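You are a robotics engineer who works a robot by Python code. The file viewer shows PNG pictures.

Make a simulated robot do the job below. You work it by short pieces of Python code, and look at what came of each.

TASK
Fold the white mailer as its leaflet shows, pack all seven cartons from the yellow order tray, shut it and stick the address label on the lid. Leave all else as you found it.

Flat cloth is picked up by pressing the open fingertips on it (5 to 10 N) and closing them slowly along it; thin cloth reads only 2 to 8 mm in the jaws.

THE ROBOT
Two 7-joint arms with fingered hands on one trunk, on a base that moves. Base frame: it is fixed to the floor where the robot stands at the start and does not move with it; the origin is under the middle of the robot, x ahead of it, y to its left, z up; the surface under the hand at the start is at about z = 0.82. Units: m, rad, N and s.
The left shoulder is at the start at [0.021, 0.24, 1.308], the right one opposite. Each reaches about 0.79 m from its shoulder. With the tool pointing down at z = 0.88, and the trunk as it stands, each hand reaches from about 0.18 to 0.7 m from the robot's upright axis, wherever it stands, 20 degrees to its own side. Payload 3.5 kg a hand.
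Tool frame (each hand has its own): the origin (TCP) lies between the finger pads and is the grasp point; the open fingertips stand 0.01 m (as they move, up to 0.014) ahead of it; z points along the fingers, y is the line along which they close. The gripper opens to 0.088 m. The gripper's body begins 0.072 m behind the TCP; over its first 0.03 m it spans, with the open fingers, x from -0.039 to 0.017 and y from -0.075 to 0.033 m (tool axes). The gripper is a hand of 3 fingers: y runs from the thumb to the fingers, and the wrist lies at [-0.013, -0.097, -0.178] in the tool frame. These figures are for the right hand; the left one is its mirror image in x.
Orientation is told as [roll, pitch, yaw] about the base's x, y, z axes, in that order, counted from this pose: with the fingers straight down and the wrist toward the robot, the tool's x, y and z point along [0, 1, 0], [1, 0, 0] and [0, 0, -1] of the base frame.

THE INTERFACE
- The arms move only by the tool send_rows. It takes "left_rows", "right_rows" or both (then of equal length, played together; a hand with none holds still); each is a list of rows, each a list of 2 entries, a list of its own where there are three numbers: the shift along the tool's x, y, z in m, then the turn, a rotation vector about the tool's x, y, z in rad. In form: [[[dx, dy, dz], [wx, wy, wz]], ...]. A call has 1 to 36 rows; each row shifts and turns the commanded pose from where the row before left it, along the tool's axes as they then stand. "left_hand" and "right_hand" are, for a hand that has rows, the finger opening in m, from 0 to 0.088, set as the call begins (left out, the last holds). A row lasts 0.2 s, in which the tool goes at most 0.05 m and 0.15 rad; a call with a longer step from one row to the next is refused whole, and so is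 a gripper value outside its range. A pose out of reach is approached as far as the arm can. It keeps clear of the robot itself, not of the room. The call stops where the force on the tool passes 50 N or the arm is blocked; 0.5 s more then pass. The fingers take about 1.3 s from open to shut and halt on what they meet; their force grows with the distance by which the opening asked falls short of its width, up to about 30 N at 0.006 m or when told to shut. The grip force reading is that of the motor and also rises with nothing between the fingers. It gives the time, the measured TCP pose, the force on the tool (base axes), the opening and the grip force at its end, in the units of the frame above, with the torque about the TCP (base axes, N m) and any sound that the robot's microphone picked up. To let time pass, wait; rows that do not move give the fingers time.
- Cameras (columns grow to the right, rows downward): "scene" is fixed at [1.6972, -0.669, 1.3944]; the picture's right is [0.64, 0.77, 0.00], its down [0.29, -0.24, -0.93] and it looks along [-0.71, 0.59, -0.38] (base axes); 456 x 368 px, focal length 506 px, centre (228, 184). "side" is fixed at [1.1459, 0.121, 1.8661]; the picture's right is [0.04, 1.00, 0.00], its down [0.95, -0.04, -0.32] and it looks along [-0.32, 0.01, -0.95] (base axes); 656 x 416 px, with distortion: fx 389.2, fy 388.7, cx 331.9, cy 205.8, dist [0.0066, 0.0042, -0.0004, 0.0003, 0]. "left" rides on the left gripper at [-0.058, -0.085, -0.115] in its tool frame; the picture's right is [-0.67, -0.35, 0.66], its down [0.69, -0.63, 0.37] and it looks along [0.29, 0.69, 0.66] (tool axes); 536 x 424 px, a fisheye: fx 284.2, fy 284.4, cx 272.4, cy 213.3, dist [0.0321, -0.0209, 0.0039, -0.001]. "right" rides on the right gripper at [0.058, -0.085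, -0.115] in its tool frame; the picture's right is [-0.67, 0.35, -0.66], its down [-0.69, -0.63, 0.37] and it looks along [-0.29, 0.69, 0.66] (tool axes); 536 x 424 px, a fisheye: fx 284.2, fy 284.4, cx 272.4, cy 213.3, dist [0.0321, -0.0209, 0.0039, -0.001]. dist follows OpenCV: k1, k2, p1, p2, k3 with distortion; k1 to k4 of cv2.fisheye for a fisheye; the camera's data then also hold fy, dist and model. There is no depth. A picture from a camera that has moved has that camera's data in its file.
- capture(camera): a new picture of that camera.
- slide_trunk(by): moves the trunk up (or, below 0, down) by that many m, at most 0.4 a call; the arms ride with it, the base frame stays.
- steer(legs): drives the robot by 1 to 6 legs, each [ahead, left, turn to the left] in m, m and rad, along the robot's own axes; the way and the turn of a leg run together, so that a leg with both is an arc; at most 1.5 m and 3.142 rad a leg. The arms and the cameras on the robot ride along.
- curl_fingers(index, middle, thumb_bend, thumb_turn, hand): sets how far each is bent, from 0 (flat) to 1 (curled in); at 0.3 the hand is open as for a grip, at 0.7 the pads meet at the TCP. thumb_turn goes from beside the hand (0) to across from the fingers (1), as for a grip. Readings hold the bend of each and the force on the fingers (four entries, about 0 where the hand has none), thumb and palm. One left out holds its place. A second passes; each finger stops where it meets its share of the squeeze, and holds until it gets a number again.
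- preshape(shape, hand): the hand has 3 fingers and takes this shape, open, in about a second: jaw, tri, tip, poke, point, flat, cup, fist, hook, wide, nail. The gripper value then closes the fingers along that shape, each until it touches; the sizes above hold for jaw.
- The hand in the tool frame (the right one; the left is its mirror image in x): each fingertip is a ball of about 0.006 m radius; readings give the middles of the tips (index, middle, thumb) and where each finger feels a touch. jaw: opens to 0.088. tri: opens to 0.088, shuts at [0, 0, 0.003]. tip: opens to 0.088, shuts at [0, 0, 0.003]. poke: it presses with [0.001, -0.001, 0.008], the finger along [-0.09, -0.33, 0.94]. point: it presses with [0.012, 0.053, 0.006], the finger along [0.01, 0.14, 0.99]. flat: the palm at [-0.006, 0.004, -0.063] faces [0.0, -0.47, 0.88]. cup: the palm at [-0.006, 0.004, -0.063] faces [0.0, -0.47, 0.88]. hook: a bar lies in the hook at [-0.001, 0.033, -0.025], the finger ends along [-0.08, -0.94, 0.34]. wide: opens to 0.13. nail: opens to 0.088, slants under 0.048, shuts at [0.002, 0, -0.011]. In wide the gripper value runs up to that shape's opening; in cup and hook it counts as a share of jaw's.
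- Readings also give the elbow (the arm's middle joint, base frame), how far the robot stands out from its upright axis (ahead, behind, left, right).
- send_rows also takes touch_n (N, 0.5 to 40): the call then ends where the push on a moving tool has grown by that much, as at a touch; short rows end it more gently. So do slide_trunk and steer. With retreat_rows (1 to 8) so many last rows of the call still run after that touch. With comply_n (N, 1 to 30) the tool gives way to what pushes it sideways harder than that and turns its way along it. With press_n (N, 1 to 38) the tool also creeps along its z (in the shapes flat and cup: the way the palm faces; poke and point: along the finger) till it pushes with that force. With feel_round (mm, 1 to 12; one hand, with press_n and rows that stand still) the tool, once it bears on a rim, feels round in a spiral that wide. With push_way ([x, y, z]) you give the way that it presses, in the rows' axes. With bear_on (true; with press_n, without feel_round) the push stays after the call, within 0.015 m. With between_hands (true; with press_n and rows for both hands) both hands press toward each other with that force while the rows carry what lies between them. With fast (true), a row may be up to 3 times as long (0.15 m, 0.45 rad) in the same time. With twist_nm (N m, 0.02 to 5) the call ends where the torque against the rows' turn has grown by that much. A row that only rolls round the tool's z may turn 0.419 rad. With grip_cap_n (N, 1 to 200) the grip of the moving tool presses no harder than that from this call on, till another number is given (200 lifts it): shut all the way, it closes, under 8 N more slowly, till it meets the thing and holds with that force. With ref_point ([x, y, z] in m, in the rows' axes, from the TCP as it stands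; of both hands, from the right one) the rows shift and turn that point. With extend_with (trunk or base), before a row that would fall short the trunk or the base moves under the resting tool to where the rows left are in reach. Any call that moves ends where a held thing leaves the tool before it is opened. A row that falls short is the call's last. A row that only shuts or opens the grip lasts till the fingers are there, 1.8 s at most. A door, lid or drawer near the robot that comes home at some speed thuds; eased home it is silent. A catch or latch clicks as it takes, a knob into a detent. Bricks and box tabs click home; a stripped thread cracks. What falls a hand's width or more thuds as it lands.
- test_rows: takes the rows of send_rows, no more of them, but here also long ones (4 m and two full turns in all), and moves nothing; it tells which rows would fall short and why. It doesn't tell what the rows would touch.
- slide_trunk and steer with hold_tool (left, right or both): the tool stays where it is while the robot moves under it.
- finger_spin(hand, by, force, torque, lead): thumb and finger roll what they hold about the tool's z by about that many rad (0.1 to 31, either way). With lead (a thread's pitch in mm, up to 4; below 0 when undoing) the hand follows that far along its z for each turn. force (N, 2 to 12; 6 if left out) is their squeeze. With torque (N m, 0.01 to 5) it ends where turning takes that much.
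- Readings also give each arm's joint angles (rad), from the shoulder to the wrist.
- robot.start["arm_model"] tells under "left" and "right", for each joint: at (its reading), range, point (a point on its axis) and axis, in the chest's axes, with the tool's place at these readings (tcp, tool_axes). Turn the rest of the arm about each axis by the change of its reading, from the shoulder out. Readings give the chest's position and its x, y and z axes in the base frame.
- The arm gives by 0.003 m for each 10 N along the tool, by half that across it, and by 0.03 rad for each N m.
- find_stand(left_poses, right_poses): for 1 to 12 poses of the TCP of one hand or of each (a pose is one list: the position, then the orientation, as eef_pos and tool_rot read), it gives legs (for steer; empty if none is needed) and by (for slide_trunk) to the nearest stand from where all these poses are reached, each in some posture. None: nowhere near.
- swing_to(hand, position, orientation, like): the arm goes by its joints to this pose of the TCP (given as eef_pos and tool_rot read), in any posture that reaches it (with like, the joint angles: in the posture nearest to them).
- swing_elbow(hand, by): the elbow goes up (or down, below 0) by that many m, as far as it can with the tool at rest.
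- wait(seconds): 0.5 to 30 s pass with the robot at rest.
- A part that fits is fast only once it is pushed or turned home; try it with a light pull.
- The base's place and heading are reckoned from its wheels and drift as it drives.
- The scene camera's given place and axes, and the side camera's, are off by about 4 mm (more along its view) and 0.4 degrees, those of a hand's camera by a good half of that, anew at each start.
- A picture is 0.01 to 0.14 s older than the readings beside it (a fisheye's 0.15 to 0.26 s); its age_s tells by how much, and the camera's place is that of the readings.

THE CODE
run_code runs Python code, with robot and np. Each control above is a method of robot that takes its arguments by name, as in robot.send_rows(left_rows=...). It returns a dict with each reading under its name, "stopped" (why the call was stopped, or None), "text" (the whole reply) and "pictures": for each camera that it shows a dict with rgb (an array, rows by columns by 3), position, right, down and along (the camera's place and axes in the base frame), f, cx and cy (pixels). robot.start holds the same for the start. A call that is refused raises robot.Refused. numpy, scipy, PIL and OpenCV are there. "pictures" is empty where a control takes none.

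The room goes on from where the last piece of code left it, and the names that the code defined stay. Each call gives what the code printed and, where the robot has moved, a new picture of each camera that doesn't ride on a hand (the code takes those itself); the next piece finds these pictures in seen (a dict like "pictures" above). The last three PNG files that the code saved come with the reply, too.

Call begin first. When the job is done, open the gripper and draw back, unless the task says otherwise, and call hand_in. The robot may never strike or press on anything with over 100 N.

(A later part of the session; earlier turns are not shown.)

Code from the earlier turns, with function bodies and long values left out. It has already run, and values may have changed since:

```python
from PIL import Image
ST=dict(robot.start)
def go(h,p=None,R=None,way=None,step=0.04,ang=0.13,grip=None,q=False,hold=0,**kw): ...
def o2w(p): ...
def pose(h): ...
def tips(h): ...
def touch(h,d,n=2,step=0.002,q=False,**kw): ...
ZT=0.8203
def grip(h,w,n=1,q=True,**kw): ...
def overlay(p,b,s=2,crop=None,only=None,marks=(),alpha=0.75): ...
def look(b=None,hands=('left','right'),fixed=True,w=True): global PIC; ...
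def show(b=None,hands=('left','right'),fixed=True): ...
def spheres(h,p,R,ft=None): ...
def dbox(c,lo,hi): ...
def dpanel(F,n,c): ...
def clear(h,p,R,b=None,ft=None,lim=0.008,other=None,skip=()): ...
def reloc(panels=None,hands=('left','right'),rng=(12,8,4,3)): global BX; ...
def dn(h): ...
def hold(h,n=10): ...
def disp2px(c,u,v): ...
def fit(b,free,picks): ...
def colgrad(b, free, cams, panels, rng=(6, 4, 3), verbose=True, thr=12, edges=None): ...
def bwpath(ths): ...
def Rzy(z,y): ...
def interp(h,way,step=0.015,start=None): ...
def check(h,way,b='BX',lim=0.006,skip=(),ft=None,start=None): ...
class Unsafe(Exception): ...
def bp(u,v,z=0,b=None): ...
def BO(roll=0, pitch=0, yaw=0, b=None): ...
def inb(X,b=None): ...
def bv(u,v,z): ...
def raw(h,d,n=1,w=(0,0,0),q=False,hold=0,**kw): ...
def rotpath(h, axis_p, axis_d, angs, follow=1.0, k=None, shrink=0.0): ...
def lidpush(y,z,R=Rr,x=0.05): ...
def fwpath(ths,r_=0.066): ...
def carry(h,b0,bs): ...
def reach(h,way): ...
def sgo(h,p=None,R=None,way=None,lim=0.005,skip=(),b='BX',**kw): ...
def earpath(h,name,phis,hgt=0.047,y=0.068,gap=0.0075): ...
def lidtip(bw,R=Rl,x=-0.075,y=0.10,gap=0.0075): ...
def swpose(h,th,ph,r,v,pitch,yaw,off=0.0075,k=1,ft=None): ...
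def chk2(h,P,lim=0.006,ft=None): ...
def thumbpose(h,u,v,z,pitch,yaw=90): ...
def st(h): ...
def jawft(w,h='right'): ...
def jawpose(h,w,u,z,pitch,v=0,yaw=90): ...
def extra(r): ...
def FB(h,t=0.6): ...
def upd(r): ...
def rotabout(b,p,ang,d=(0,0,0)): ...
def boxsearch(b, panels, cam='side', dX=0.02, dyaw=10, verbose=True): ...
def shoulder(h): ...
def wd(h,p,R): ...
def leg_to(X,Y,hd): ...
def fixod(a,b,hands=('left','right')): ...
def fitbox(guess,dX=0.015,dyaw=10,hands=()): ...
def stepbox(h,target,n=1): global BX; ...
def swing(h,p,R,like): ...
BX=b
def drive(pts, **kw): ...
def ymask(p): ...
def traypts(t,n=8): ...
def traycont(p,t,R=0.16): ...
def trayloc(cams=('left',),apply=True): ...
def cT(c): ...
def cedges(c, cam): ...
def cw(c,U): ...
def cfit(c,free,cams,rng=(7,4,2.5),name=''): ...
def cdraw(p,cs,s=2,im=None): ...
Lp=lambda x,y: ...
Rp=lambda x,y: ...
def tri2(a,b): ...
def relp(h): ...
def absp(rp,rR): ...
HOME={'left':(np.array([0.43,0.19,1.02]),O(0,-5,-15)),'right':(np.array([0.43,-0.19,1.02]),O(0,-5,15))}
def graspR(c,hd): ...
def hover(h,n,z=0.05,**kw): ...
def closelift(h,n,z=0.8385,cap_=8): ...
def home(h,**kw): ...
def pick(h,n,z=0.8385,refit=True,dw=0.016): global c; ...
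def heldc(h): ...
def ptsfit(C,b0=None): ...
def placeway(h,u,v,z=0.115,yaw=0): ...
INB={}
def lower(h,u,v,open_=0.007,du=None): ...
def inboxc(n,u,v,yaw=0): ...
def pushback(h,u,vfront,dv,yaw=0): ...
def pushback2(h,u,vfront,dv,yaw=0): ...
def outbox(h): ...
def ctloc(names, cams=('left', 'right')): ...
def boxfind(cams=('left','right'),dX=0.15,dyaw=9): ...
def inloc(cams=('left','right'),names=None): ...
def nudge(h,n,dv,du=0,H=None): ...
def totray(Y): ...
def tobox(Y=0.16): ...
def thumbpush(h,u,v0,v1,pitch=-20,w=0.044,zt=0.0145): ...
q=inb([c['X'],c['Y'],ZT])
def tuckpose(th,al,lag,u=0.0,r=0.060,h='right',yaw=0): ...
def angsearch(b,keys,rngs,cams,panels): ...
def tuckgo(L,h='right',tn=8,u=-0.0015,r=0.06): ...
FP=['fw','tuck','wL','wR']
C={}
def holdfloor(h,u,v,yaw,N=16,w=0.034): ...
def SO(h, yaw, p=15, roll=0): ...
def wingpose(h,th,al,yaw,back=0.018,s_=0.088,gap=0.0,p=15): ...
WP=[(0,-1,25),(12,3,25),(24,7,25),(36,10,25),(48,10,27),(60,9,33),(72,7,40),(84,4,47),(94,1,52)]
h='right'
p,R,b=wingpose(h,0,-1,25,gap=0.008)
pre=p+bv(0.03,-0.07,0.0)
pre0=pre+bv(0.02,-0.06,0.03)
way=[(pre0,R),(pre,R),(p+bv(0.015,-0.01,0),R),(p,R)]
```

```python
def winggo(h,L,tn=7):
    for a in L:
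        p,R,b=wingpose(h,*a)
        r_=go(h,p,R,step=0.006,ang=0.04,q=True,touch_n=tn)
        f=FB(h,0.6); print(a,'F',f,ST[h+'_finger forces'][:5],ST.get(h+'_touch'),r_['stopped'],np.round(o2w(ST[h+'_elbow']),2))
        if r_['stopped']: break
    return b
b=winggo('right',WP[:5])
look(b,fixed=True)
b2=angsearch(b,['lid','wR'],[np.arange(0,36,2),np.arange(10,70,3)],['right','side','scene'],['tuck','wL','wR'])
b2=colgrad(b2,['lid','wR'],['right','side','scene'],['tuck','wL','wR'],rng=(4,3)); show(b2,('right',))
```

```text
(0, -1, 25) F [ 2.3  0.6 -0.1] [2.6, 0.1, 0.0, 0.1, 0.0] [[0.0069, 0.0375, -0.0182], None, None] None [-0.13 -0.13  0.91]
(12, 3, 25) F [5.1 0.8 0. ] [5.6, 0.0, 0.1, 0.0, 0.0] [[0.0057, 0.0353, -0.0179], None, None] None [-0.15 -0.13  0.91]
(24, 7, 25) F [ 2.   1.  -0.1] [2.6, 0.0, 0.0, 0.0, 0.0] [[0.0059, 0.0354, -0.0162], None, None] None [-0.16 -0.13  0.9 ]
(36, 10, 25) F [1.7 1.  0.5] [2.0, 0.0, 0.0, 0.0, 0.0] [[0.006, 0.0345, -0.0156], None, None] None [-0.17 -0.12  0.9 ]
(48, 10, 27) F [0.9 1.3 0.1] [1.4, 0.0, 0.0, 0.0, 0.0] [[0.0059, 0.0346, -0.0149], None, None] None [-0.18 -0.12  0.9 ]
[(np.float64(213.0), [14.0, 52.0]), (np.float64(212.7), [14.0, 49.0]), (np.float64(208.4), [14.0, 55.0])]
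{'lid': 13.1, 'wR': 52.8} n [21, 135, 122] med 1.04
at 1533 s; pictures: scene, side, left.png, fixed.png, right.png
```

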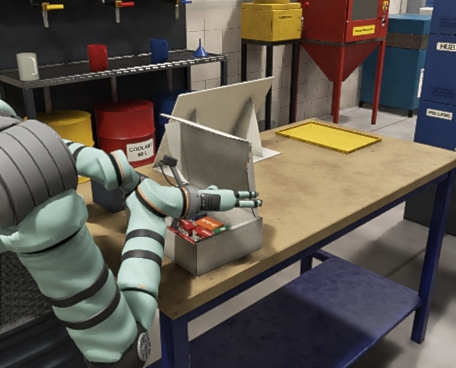

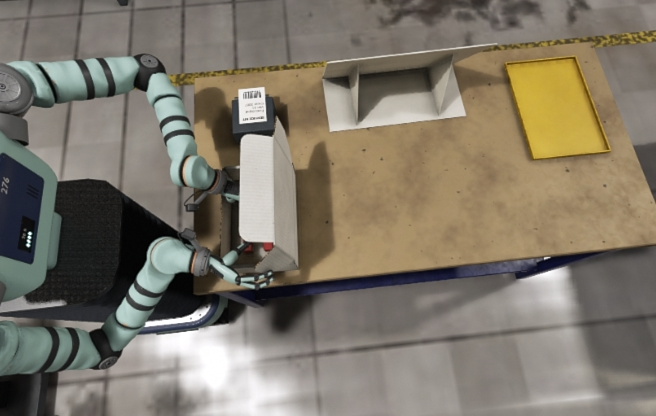

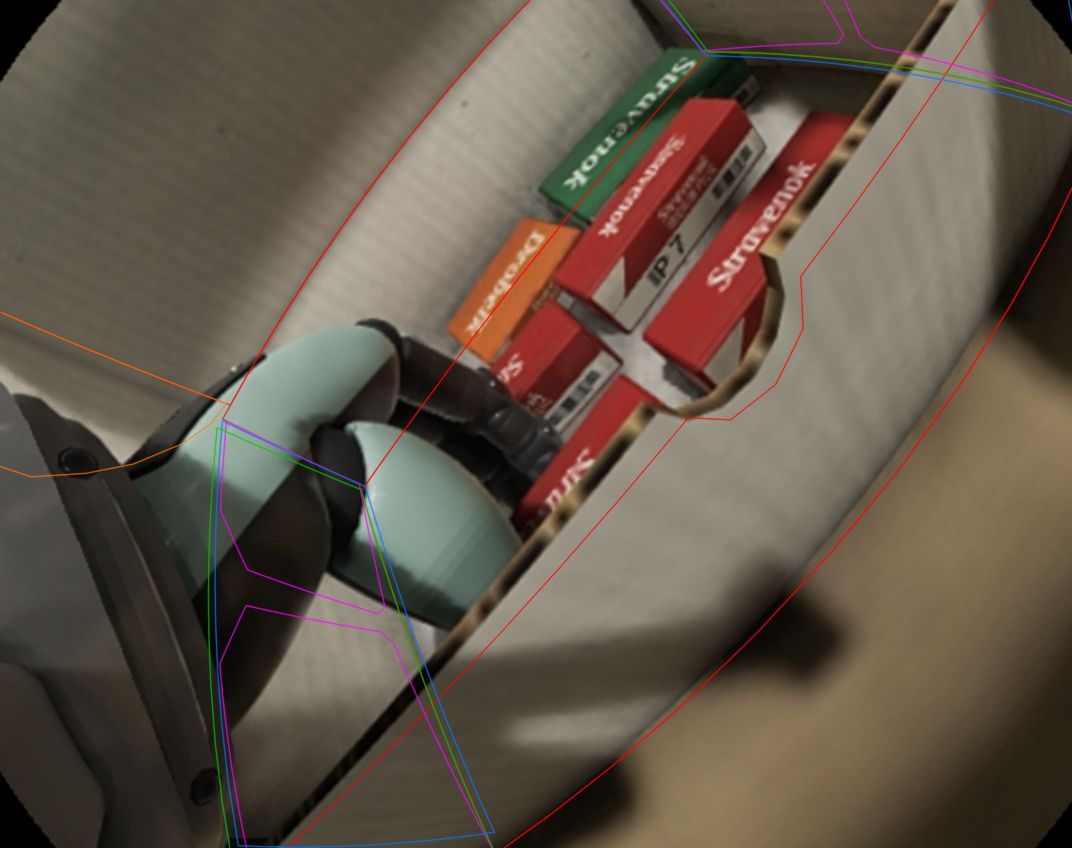

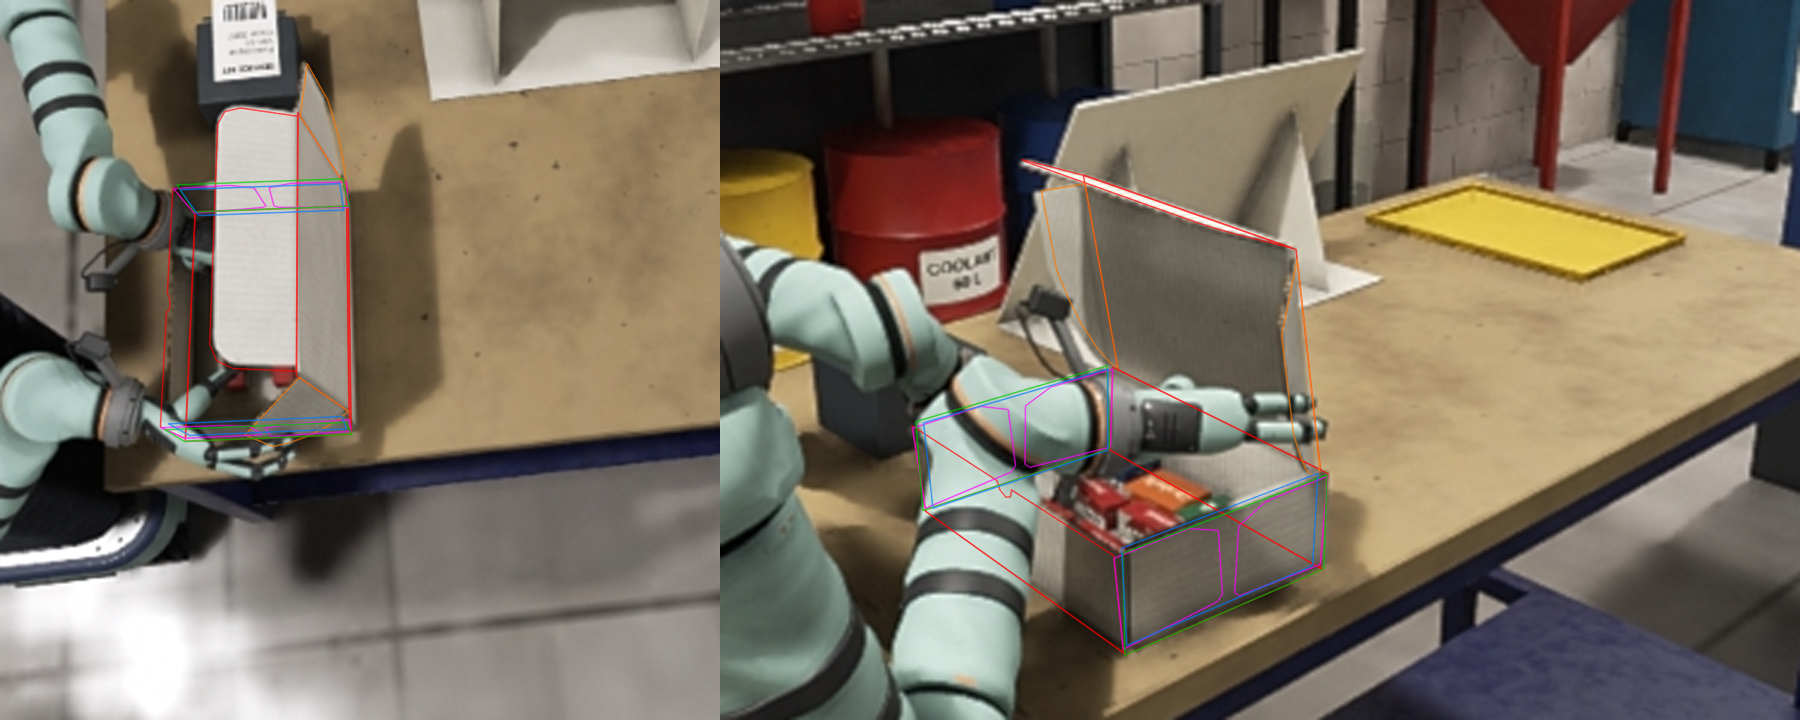

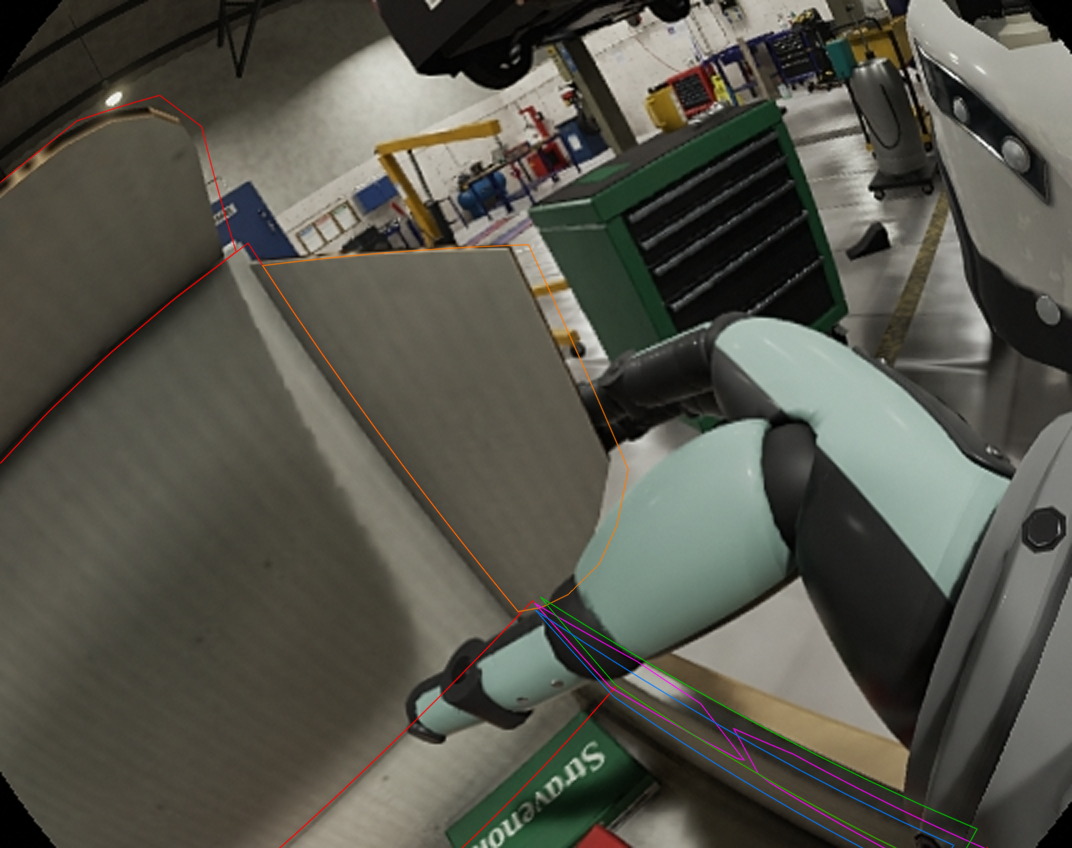

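```python
b=winggo('right',[(58,9,33),(70,7,40),(81,4,47),(90,1,52)])
look(b,fixed=True)
b2=angsearch(b,['lid','wR'],[np.arange(0,16,1.5),np.arange(70,115,3)],['right','side','scene'],['tuck','wL','wR'])
b2=colgrad(b2,['lid','wR'],['right','side','scene'],['tuck','wL','wR'],rng=(4,3)); show(b2,('right',))
```

```text
(58, 9, 33) F [1.4 0.9 0.2] [1.7, 0.0, 0.0, 0.0, 0.1] [[0.005, 0.036, 0.0036], None, None] None [-0.19 -0.14  0.9 ]
(70, 7, 40) F [ 2.2  1.4 -0.7] [2.0, 0.0, 0.0, 0.1, 0.0] [[0.0049, 0.0366, 0.0058], None, None] None [-0.19 -0.16  0.89]
(81, 4, 47) F [ 2.2  0.8 -0.9] [1.9, 0.0, 0.1, 0.0, 0.0] [[0.0052, 0.0377, 0.0071], None, None] None [-0.19 -0.18  0.9 ]
(90, 1, 52) F [ 2.1 -0.1  0.2] [1.9, 0.1, 0.0, 0.0, 0.0] [[0.006, 0.0379, 0.0081], None, None] None [-0.18 -0.2   0.92]
[(np.float64(196.6), [7.5, 94.0]), (np.float64(190.5), [7.5, 97.0]), (np.float64(175.3), [7.5, 100.0])]
{'lid': 7.9, 'wR': 94.2} n [44, 129, 120] med 0.98
at 1543 s; pictures: scene, side, left.png, fixed.png, right.png
```

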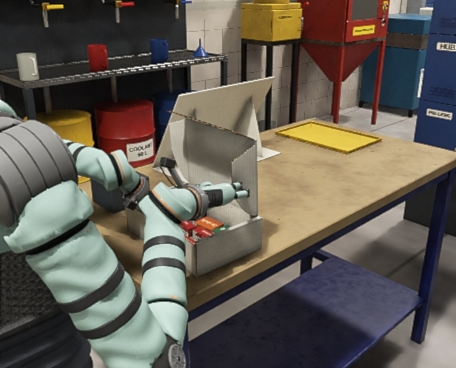

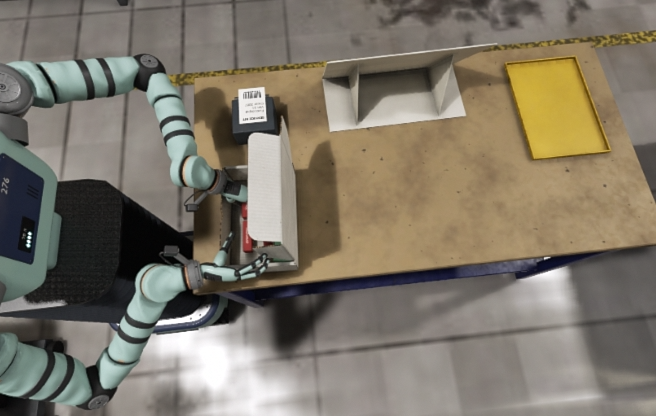

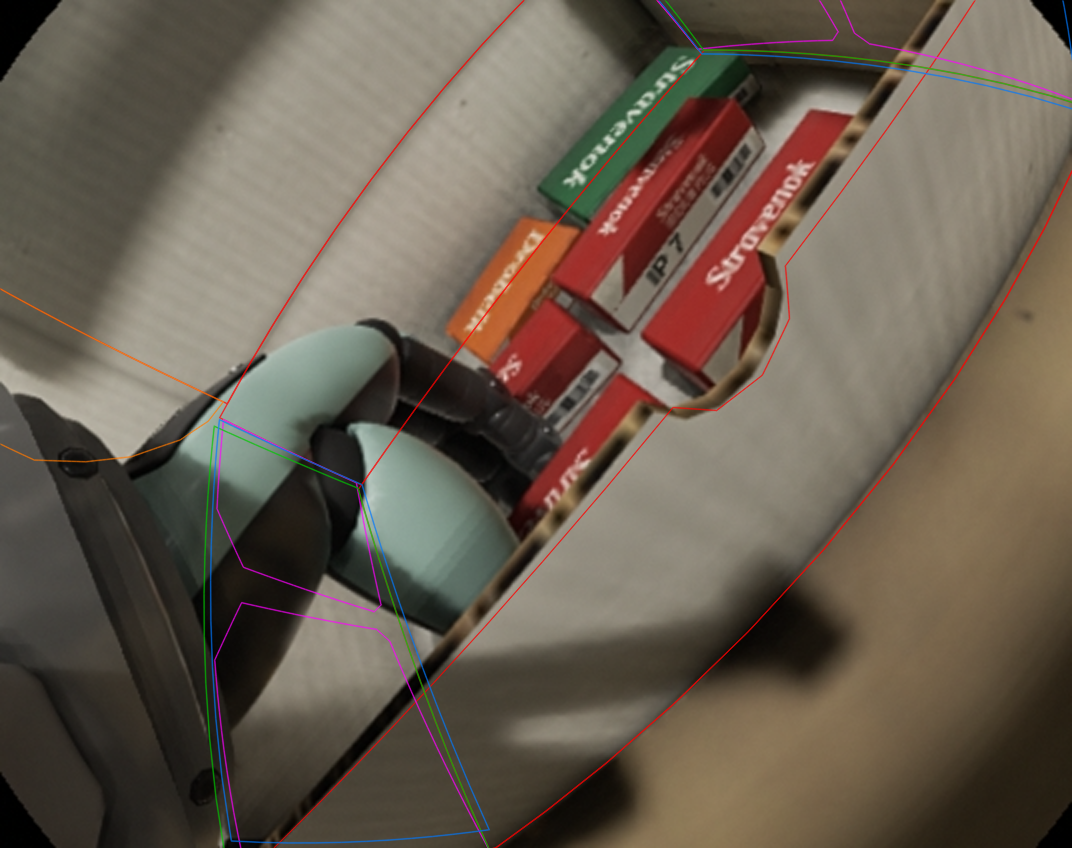

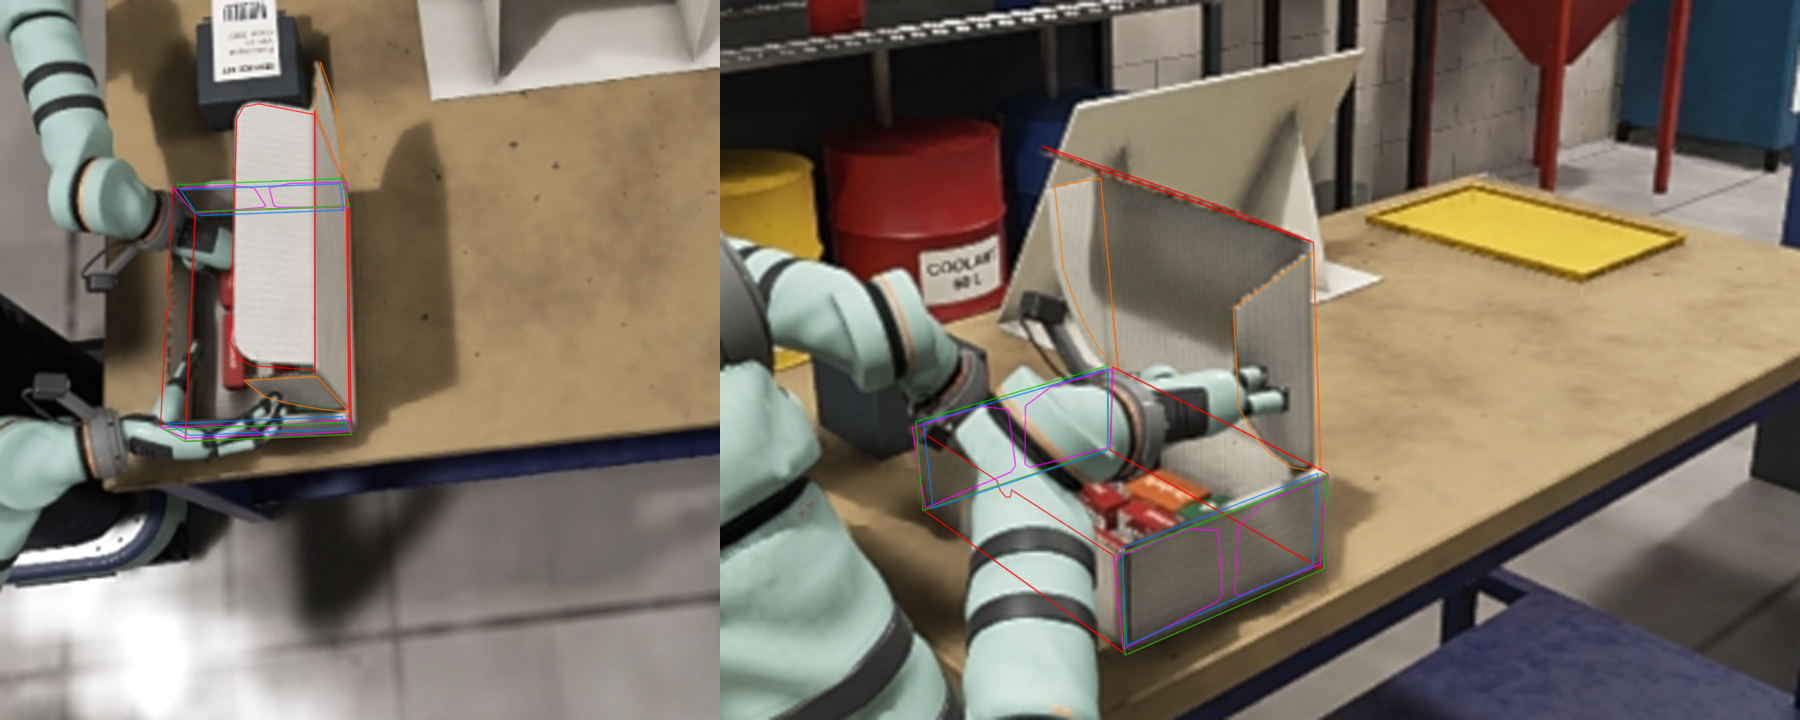

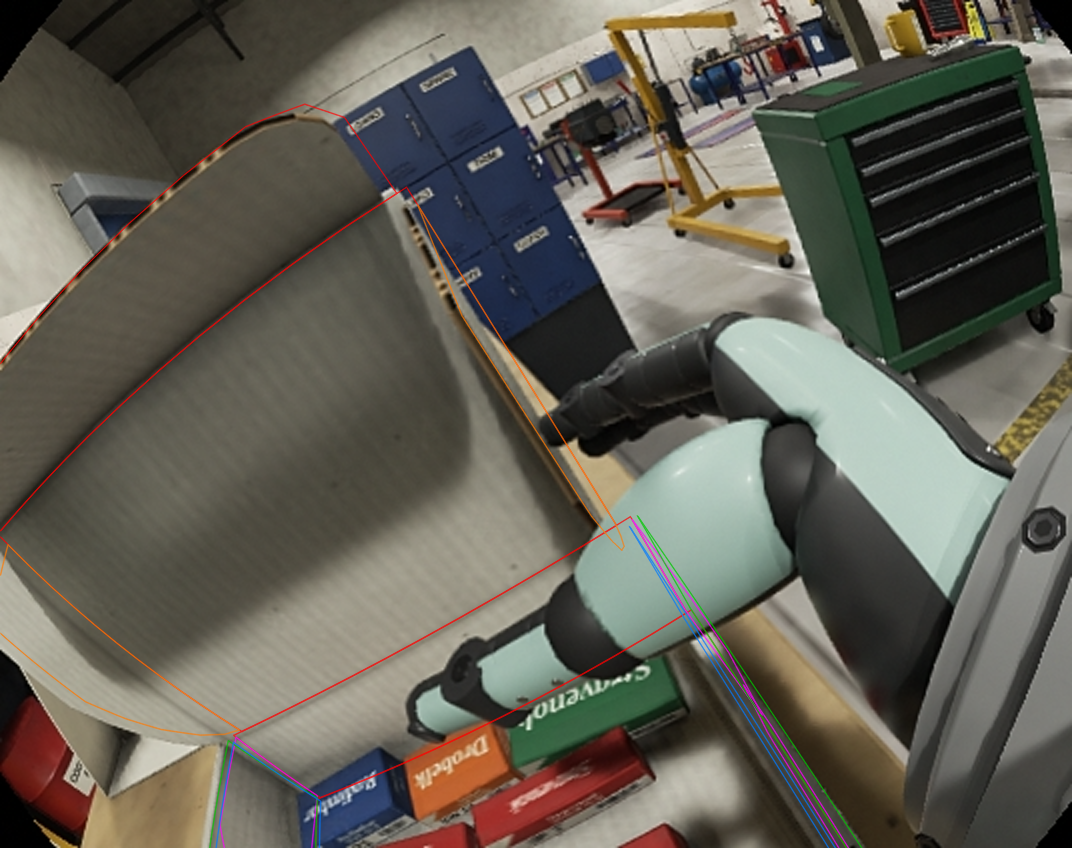

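```python
h='right'
b=winggo('right',[(75,1,52),(60,1,52),(45,1,52)])
p,R=pose(h); sgo(h,way=[(p+bv(0.03,-0.03,0.01),R),(p+bv(0.04,-0.08,0.05),R)],step=0.02,b=dict(BX,wR=62),lim=-0.002)
raw('left',[0,0,0.012],n=4,q=True); raw('left',[0,0,0.03],n=3,q=True); raw('left',[0,0,0.08],n=4,q=True)
BX['wR']=60
p,R=pose('left'); P,Q=absp(*HOME['left']); sgo('left',way=[(p+bv(0,-0.03,0.02),R),(P,Q)],step=0.03,ang=0.1,q=True)
look(BX,fixed=True)
b2=angsearch(BX,['lid','wR'],[np.arange(0,10,1.5),np.arange(45,80,3)],['right','left','side'],['tuck','wL','wR'])
b2=colgrad(b2,['X','Y','yaw','lid','wR','tuck'],['right','left','side'],FP,rng=(5,4,3)); show(b2)
```

```text
(75, 1, 52) F [ 0.6  0.1 -0. ] [0.6, 0.1, 0.0, 0.1, 0.1] [[0.0057, 0.0375, 0.0069], None, None] None [-0.18 -0.21  0.92]
(60, 1, 52) F [-0.1 -0.1 -0.2] [0.0, 0.0, 0.1, 0.1, 0.0] [[0.0057, 0.0375, 0.0069], None, None] None [-0.18 -0.23  0.93]
(45, 1, 52) F [ 0.2  0.2 -0.2] [0.1, 0.0, 0.1, 0.0, 0.0] [[0.0057, 0.0375, 0.0069], None, None] None [-0.18 -0.24  0.93]
t=1551.9 stop=None
 r p=[0.1253, -0.0153, 1.0393] rpy=[74.8, -0.3, -41.8] F=[0.5, 0.1, 0.8] w=0.0824 g=0.0 ff=[0.0, 0.1, 0.0, 0.1, 0.1, 0.0] q=[0.1, 0.54, -0.32, 2.51, 0.24, -1.24, 2.34] el=[-0.24, -0.25, 0.92]
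[(np.float64(143.9), [6.0, 72.0]), (np.float64(132.4), [6.0, 75.0]), (np.float64(130.1), [6.0, 69.0])]
{'X': 0.1991, 'Y': 0.1655, 'yaw': 267.9, 'lid': 7.0, 'wR': 68.8, 'tuck': 60.0} n [115, 94, 165] med 0.72
at 1558 s; pictures: scene, side, fixed.png, left.png, right.png
```

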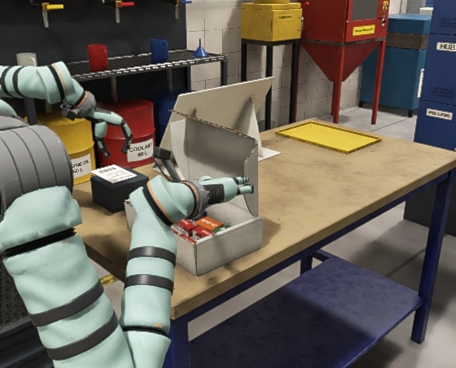

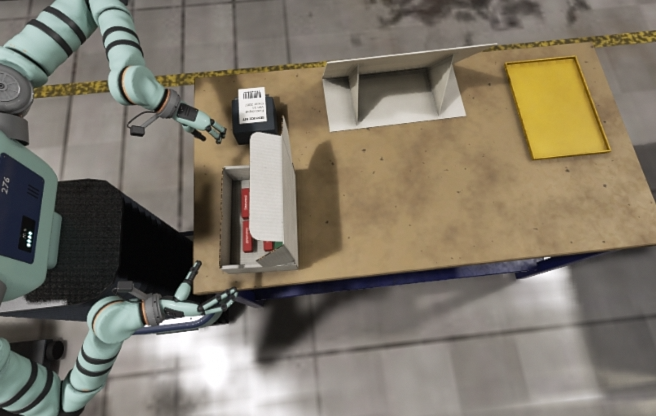

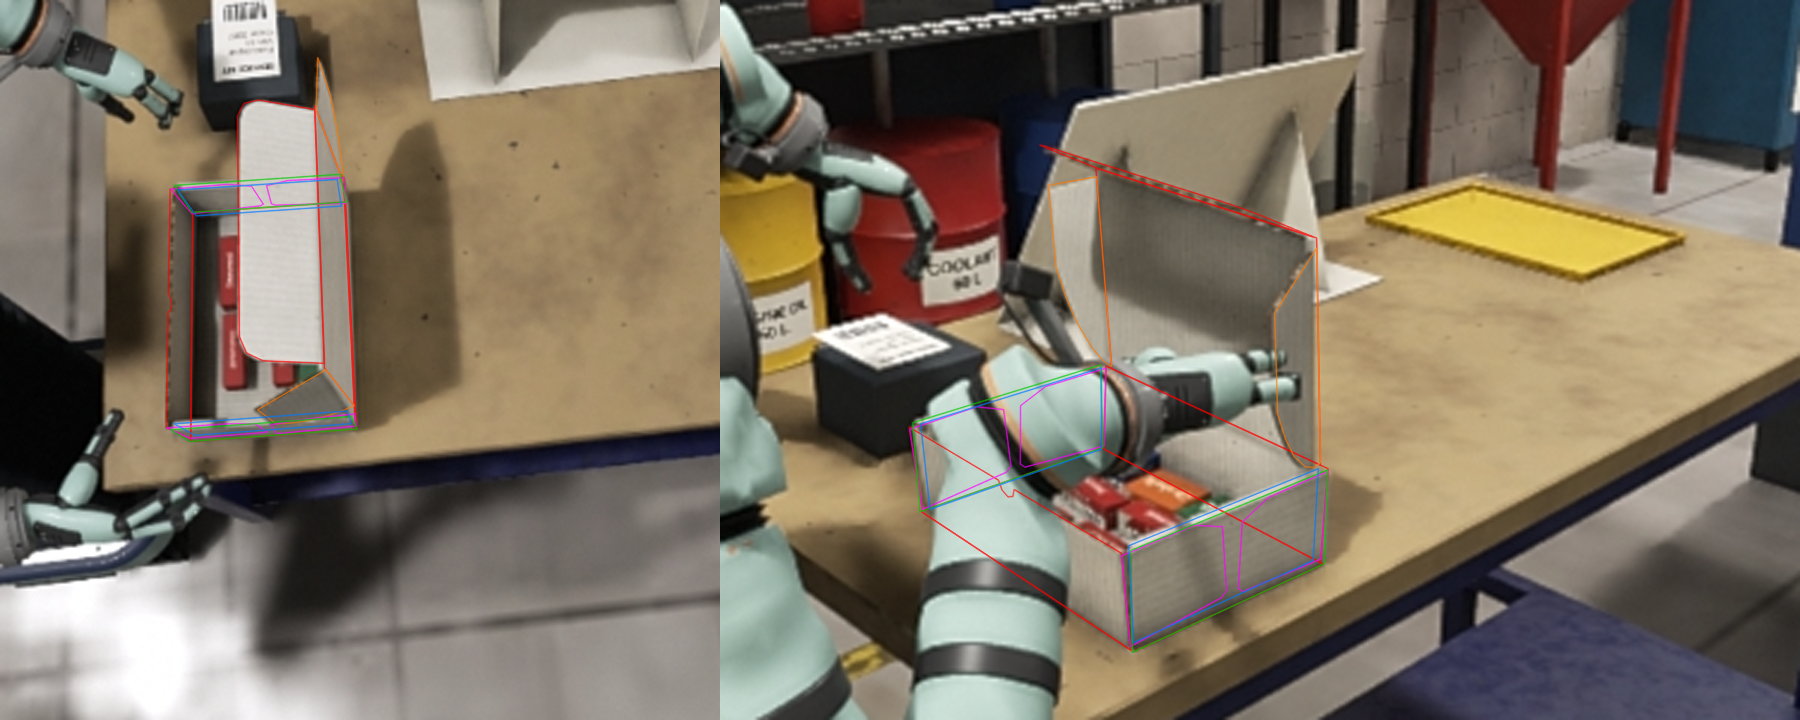

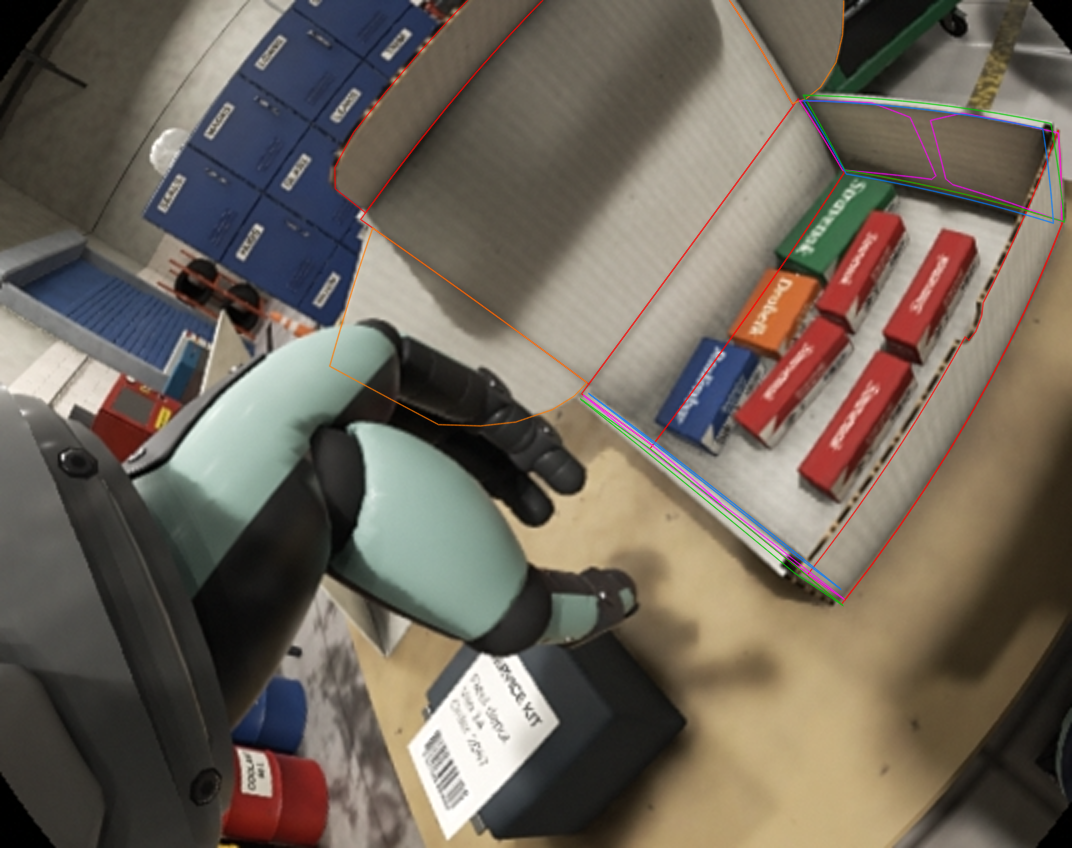

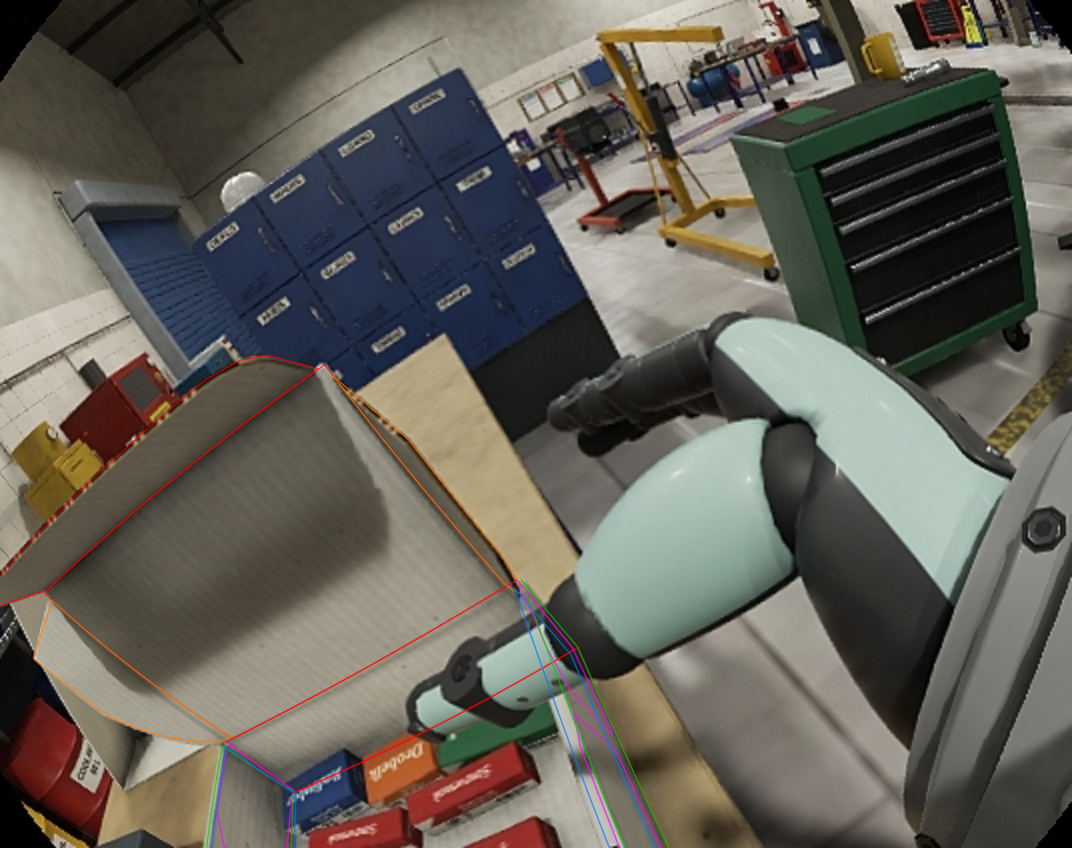

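```python
BX.update({k:b2[k] for k in ['X','Y','yaw','lid','wR','tuck']})
h='right'; p,R=pose(h); P,Q=absp(*HOME[h])
sgo(h,way=[(P+[-0.02,0,0.01],Q)],step=0.03,ang=0.08,grip=0.027)
drive([(-0.315,0.19,0)])
look(BX,fixed=False)
b=colgrad(BX,['X','Y','yaw'],['left','right'],FP,rng=(7,5,4,3)); fixod(BX,b)
C={}
for n in ['red1','red4','red2','red3']:
    c=cfit(inboxc(n,*INB[n]),['X','Y','yaw'],['left','right'],name=n); C[n]=c; print(inb([c['X'],c['Y'],ZT]))
q=inb([C['red4']['X'],C['red4']['Y'],ZT])
R=BO(0,-2,8); P=bp(0.048,q[1]+0.0,0.0)
sgo(h,way=[(P+bv(0,-0.01,0.14),R),(P+[0,0,0.04],R)],step=0.025,ang=0.1,q=True,lim=0.003)
r=touch(h,[0,0,-0.03],n=3,step=0.002); print('z',inb(pose(h)[0]),ST.get('right_touch'))
```

```text
Traceback (most recent call last):
  File "code206", line 3, in <module>
    sgo(h,way=[(P+[-0.02,0,0.01],Q)],step=0.03,ang=0.08,grip=0.027)
    ~~~^^^^^^^^^^^^^^^^^^^^^^^^^^^^^^^^^^^^^^^^^^^^^^^^^^^^^^^^^^^^
  File "code58", line 11, in sgo
    if t: raise Unsafe(t)
          ^^^^^^^^^^^^^^^
Unsafe: right hand would fall short: row 1 (row 1: joint 4 at its end (1 is at the shoulder); short by 0.047 m and 1.396 rad; another posture of the arm reaches the last pose; with extend_with the robot looks for a place from which the rows are in reach)
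at 1558 s; pictures: scene, side
```

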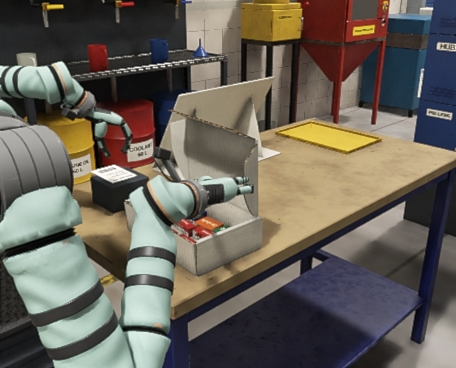

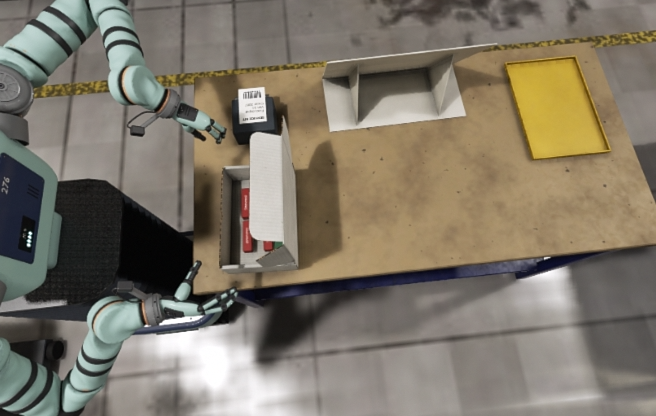

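```python
way=[(np.array([0.17,-0.09,1.02]),R),(np.array([0.17,-0.09,0.99]),Q),(P+[0.02,0,-0.02],Q)]
print(check(h,way),reach(h,way))
sgo(h,way=way,step=0.03,ang=0.08,grip=0.027)
drive([(-0.315,0.19,0)])
look(BX,fixed=False)
b=colgrad(BX,['X','Y','yaw'],['left','right'],FP,rng=(7,5,4,3)); fixod(BX,b)
C={}
for n in ['red1','red4','red2','red3']:
    c=cfit(inboxc(n,*INB[n]),['X','Y','yaw'],['left','right'],name=n); C[n]=c; print(inb([c['X'],c['Y'],ZT]))
q=inb([C['red4']['X'],C['red4']['Y'],ZT])
R=BO(0,-2,8); P=bp(0.048,q[1]+0.0,0.0)
sgo(h,way=[(P+bv(0,-0.01,0.14),R),(P+[0,0,0.04],R)],step=0.025,ang=0.1,q=True,lim=0.003)
r=touch(h,[0,0,-0.03],n=3,step=0.002); print('z',inb(pose(h)[0]),ST.get('right_touch'))
```

```text
{} None
t=1563.8 stop=None
 r p=[0.1329, -0.0517, 0.9993] rpy=[0.5, -5.0, 15.1] F=[-0.7, -0.2, -0.6] w=0.0261 g=0.0 ff=[0.1, 0.0, 0.0, 0.1, 0.0, 0.0] q=[0.9, 1.24, -0.77, 2.33, 1.28, -1.49, 1.47] el=[-0.1, -0.35, 1.14]
t=1565 base [-0.313  0.188] 0.1 None []
{'X': 0.1986, 'Y': 0.1656, 'yaw': 266.9} n [93, 83] med 0.68
base [-0.3129  0.1786  0.0188]
red1 {'X': 0.1564, 'Y': 0.2193, 'yaw': 269.6} [48, 55] 0.4
[-0.0521 -0.0446  0.    ]
red4 {'X': 0.1582, 'Y': 0.1244, 'yaw': 269.2} [57, 59] 0.37
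[ 0.0426 -0.0393  0.    ]
red2 {'X': 0.2113, 'Y': 0.2134, 'yaw': 261.9} [43, 53] 0.41
[-0.0482  0.0104  0.    ]
red3 {'X': 0.2122, 'Y': 0.1227, 'yaw': 270.7} [49, 60] 0.45
[0.0423 0.0147 0.    ]
t=1572.2 stop=stopped in row 15 (right hand): the force on the tool changed by as much as was asked; the
 r p=[0.1565, 0.1186, 0.8335] rpy=[-0.1, -1.7, 5.9] F=[0.2, 0.1, -0.5] w=0.0273 g=0.0 ff=[0.0, 0.1, 0.1, 0.1, 0.0, 0.0] q=[0.91, 0.66, -1.17, 1.91, 0.83, -1.64, 1.83] el=[-0.03, -0.18, 1.03]
z [ 0.0484 -0.0408  0.0132] [[0.0057, 0.0375, 0.0069], None, None]
at 1572 s; pictures: scene, side, left.png, right.png
```

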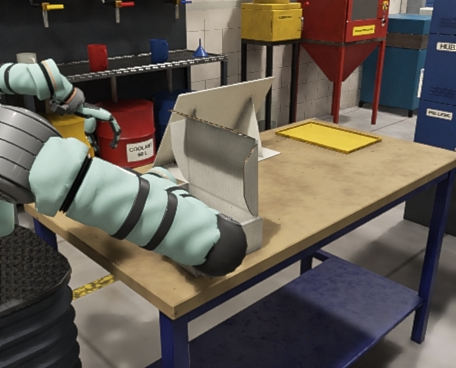

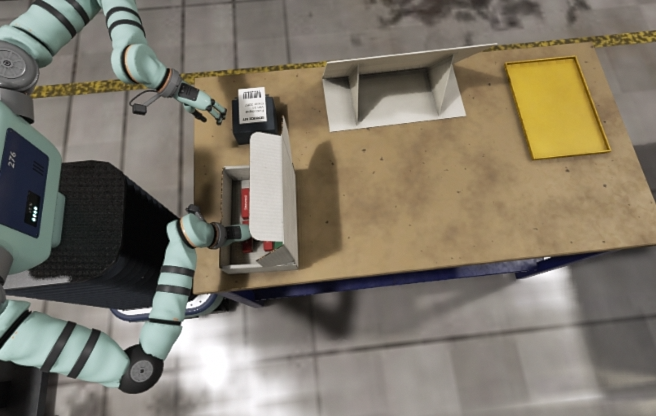

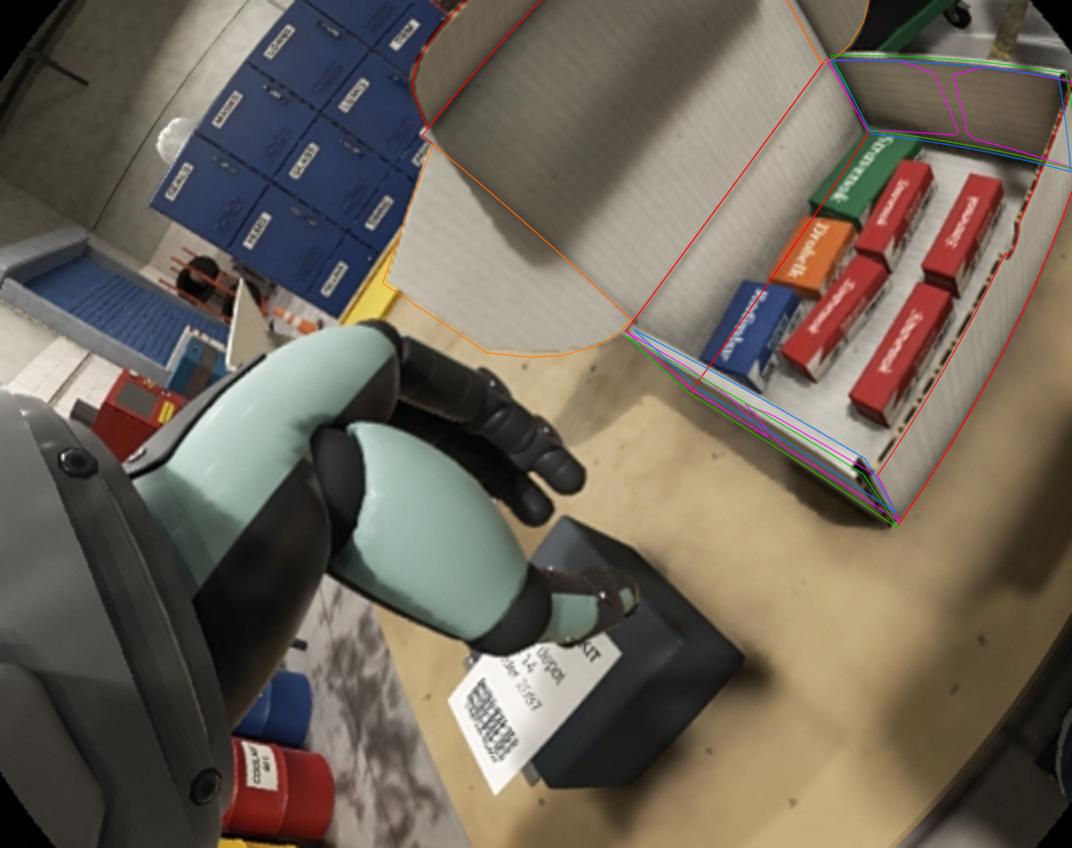

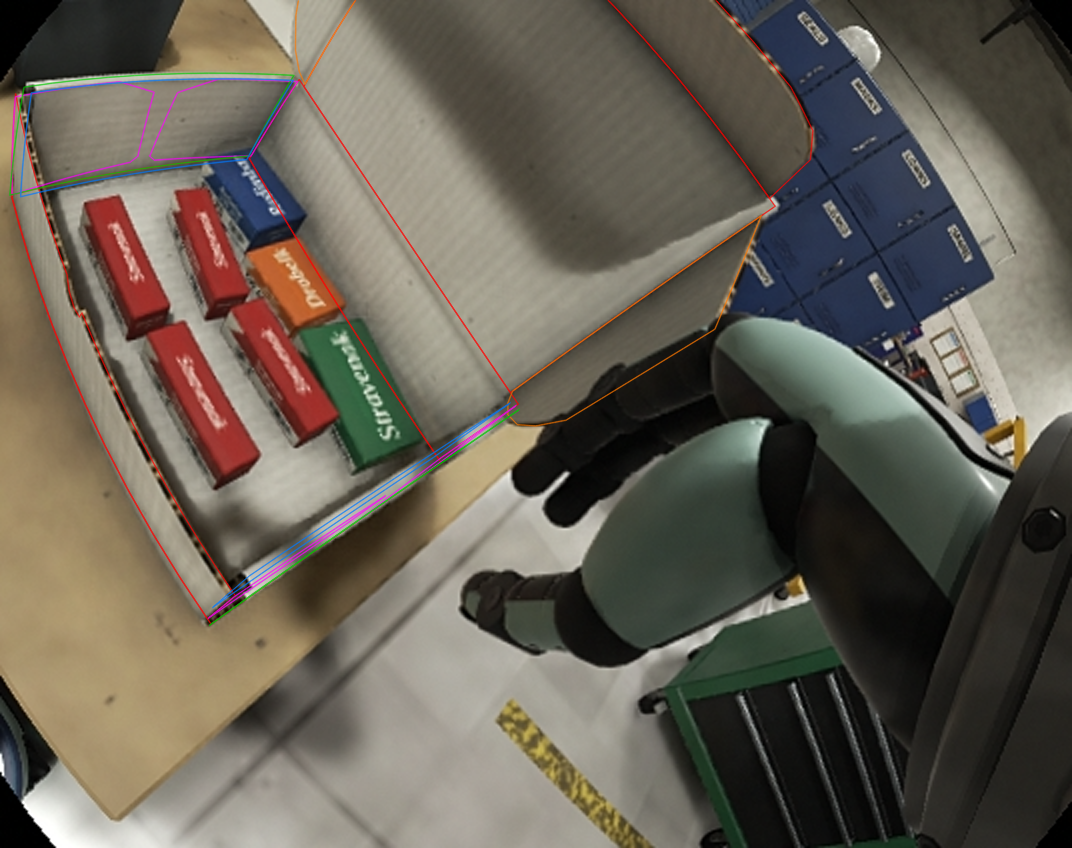

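```python
hold('right',16)
h='left'
WPL=[(4,4,25),(14,7,25),(24,9,25),(36,10,25),(48,10,27),(58,9,33),(70,7,40),(80,5,47),(87,3,52)]
p,R,b=wingpose(h,0,3.5,25,gap=0.012)
pre=p+bv(-0.02,-0.07,0.01); pre0=pre+bv(-0.01,-0.04,0.04)
grip(h,0.088,n=3)
way=[(pre0,R),(pre,R),(p+bv(-0.012,-0.01,0),R),(p,R)]
print(check(h,way),reach(h,way+[wingpose(h,*a)[:2] for a in WPL]))
ot=spheres('right',*pose('right'))
for a in WPL:
    p_,R_,b=wingpose(h,*a); print(a,inb(p_),wd(h,p_,R_),clear(h,p_,R_,b,jawft(0.088,h),0.006,ot,()))
sgo(h,way=way[:1],step=0.025,ang=0.1,lim=0.003)
```

```text
t=1573.5 stop=None
 r p=[0.1563, 0.119, 0.8336] rpy=[0.2, -1.4, 6.1] F=[-1.4, -0.9, 16.8] w=0.0273 g=0.0 ff=[0.0, 0.0, 0.0, 0.0, 17.7, 0.0] q=[0.92, 0.66, -1.17, 1.9, 0.83, -1.62, 1.82] el=[-0.03, -0.18, 1.03]
{} None
(4, 4, 25) [-0.153   0.0831  0.1649] 0.453 {'idx/wL': 2, 'mid/wL': 2}
(14, 7, 25) [-0.1514  0.0664  0.1628] 0.439 {'idx/wL': 3, 'mid/wL': 2}
(24, 9, 25) [-0.1476  0.0519  0.16  ] 0.428 {'idx/wL': 3, 'mid/wL': 2}
(36, 10, 25) [-0.1405  0.0378  0.1571] 0.419 {'idx/wL': 3, 'mid/wL': 2}
(48, 10, 27) [-0.1311  0.0252  0.1551] 0.409 {'idx/wL': 3, 'mid/wL': 3, 'midT/wL': 4}
(58, 9, 33) [-0.1222  0.0145  0.1551] 0.397 {'idx/wL': 3, 'idxT/wL': 2, 'mid/wL': 3, 'midT/wL': 1}
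(70, 7, 40) [-0.1164  0.004   0.1635] 0.383 {'idxT/wL': 0, 'midT/wL': 1}
(80, 5, 47) [-0.112  -0.0011  0.1652] 0.379 {'idxT/wL': 0, 'midT/wL': 1}
(87, 3, 52) [-0.1089 -0.0026  0.1671] 0.38 {'idxT/wL': -1, 'midT/wL': 2}
t=1584.8 stop=None
 l p=[0.1897, 0.3594, 1.0354] rpy=[-74.8, 0.0, 63.0] F=[-0.0, -0.2, -0.1] w=0.0811 g=0.0 ff=[0.1, 0.0, 0.0, 0.0, 0.0, 0.1] q=[0.3, 0.35, -0.41, 2.29, -0.04, -1.52, 2.6] el=[-0.19, 0.51, 0.91]
at 1585 s; pictures: scene, side
```

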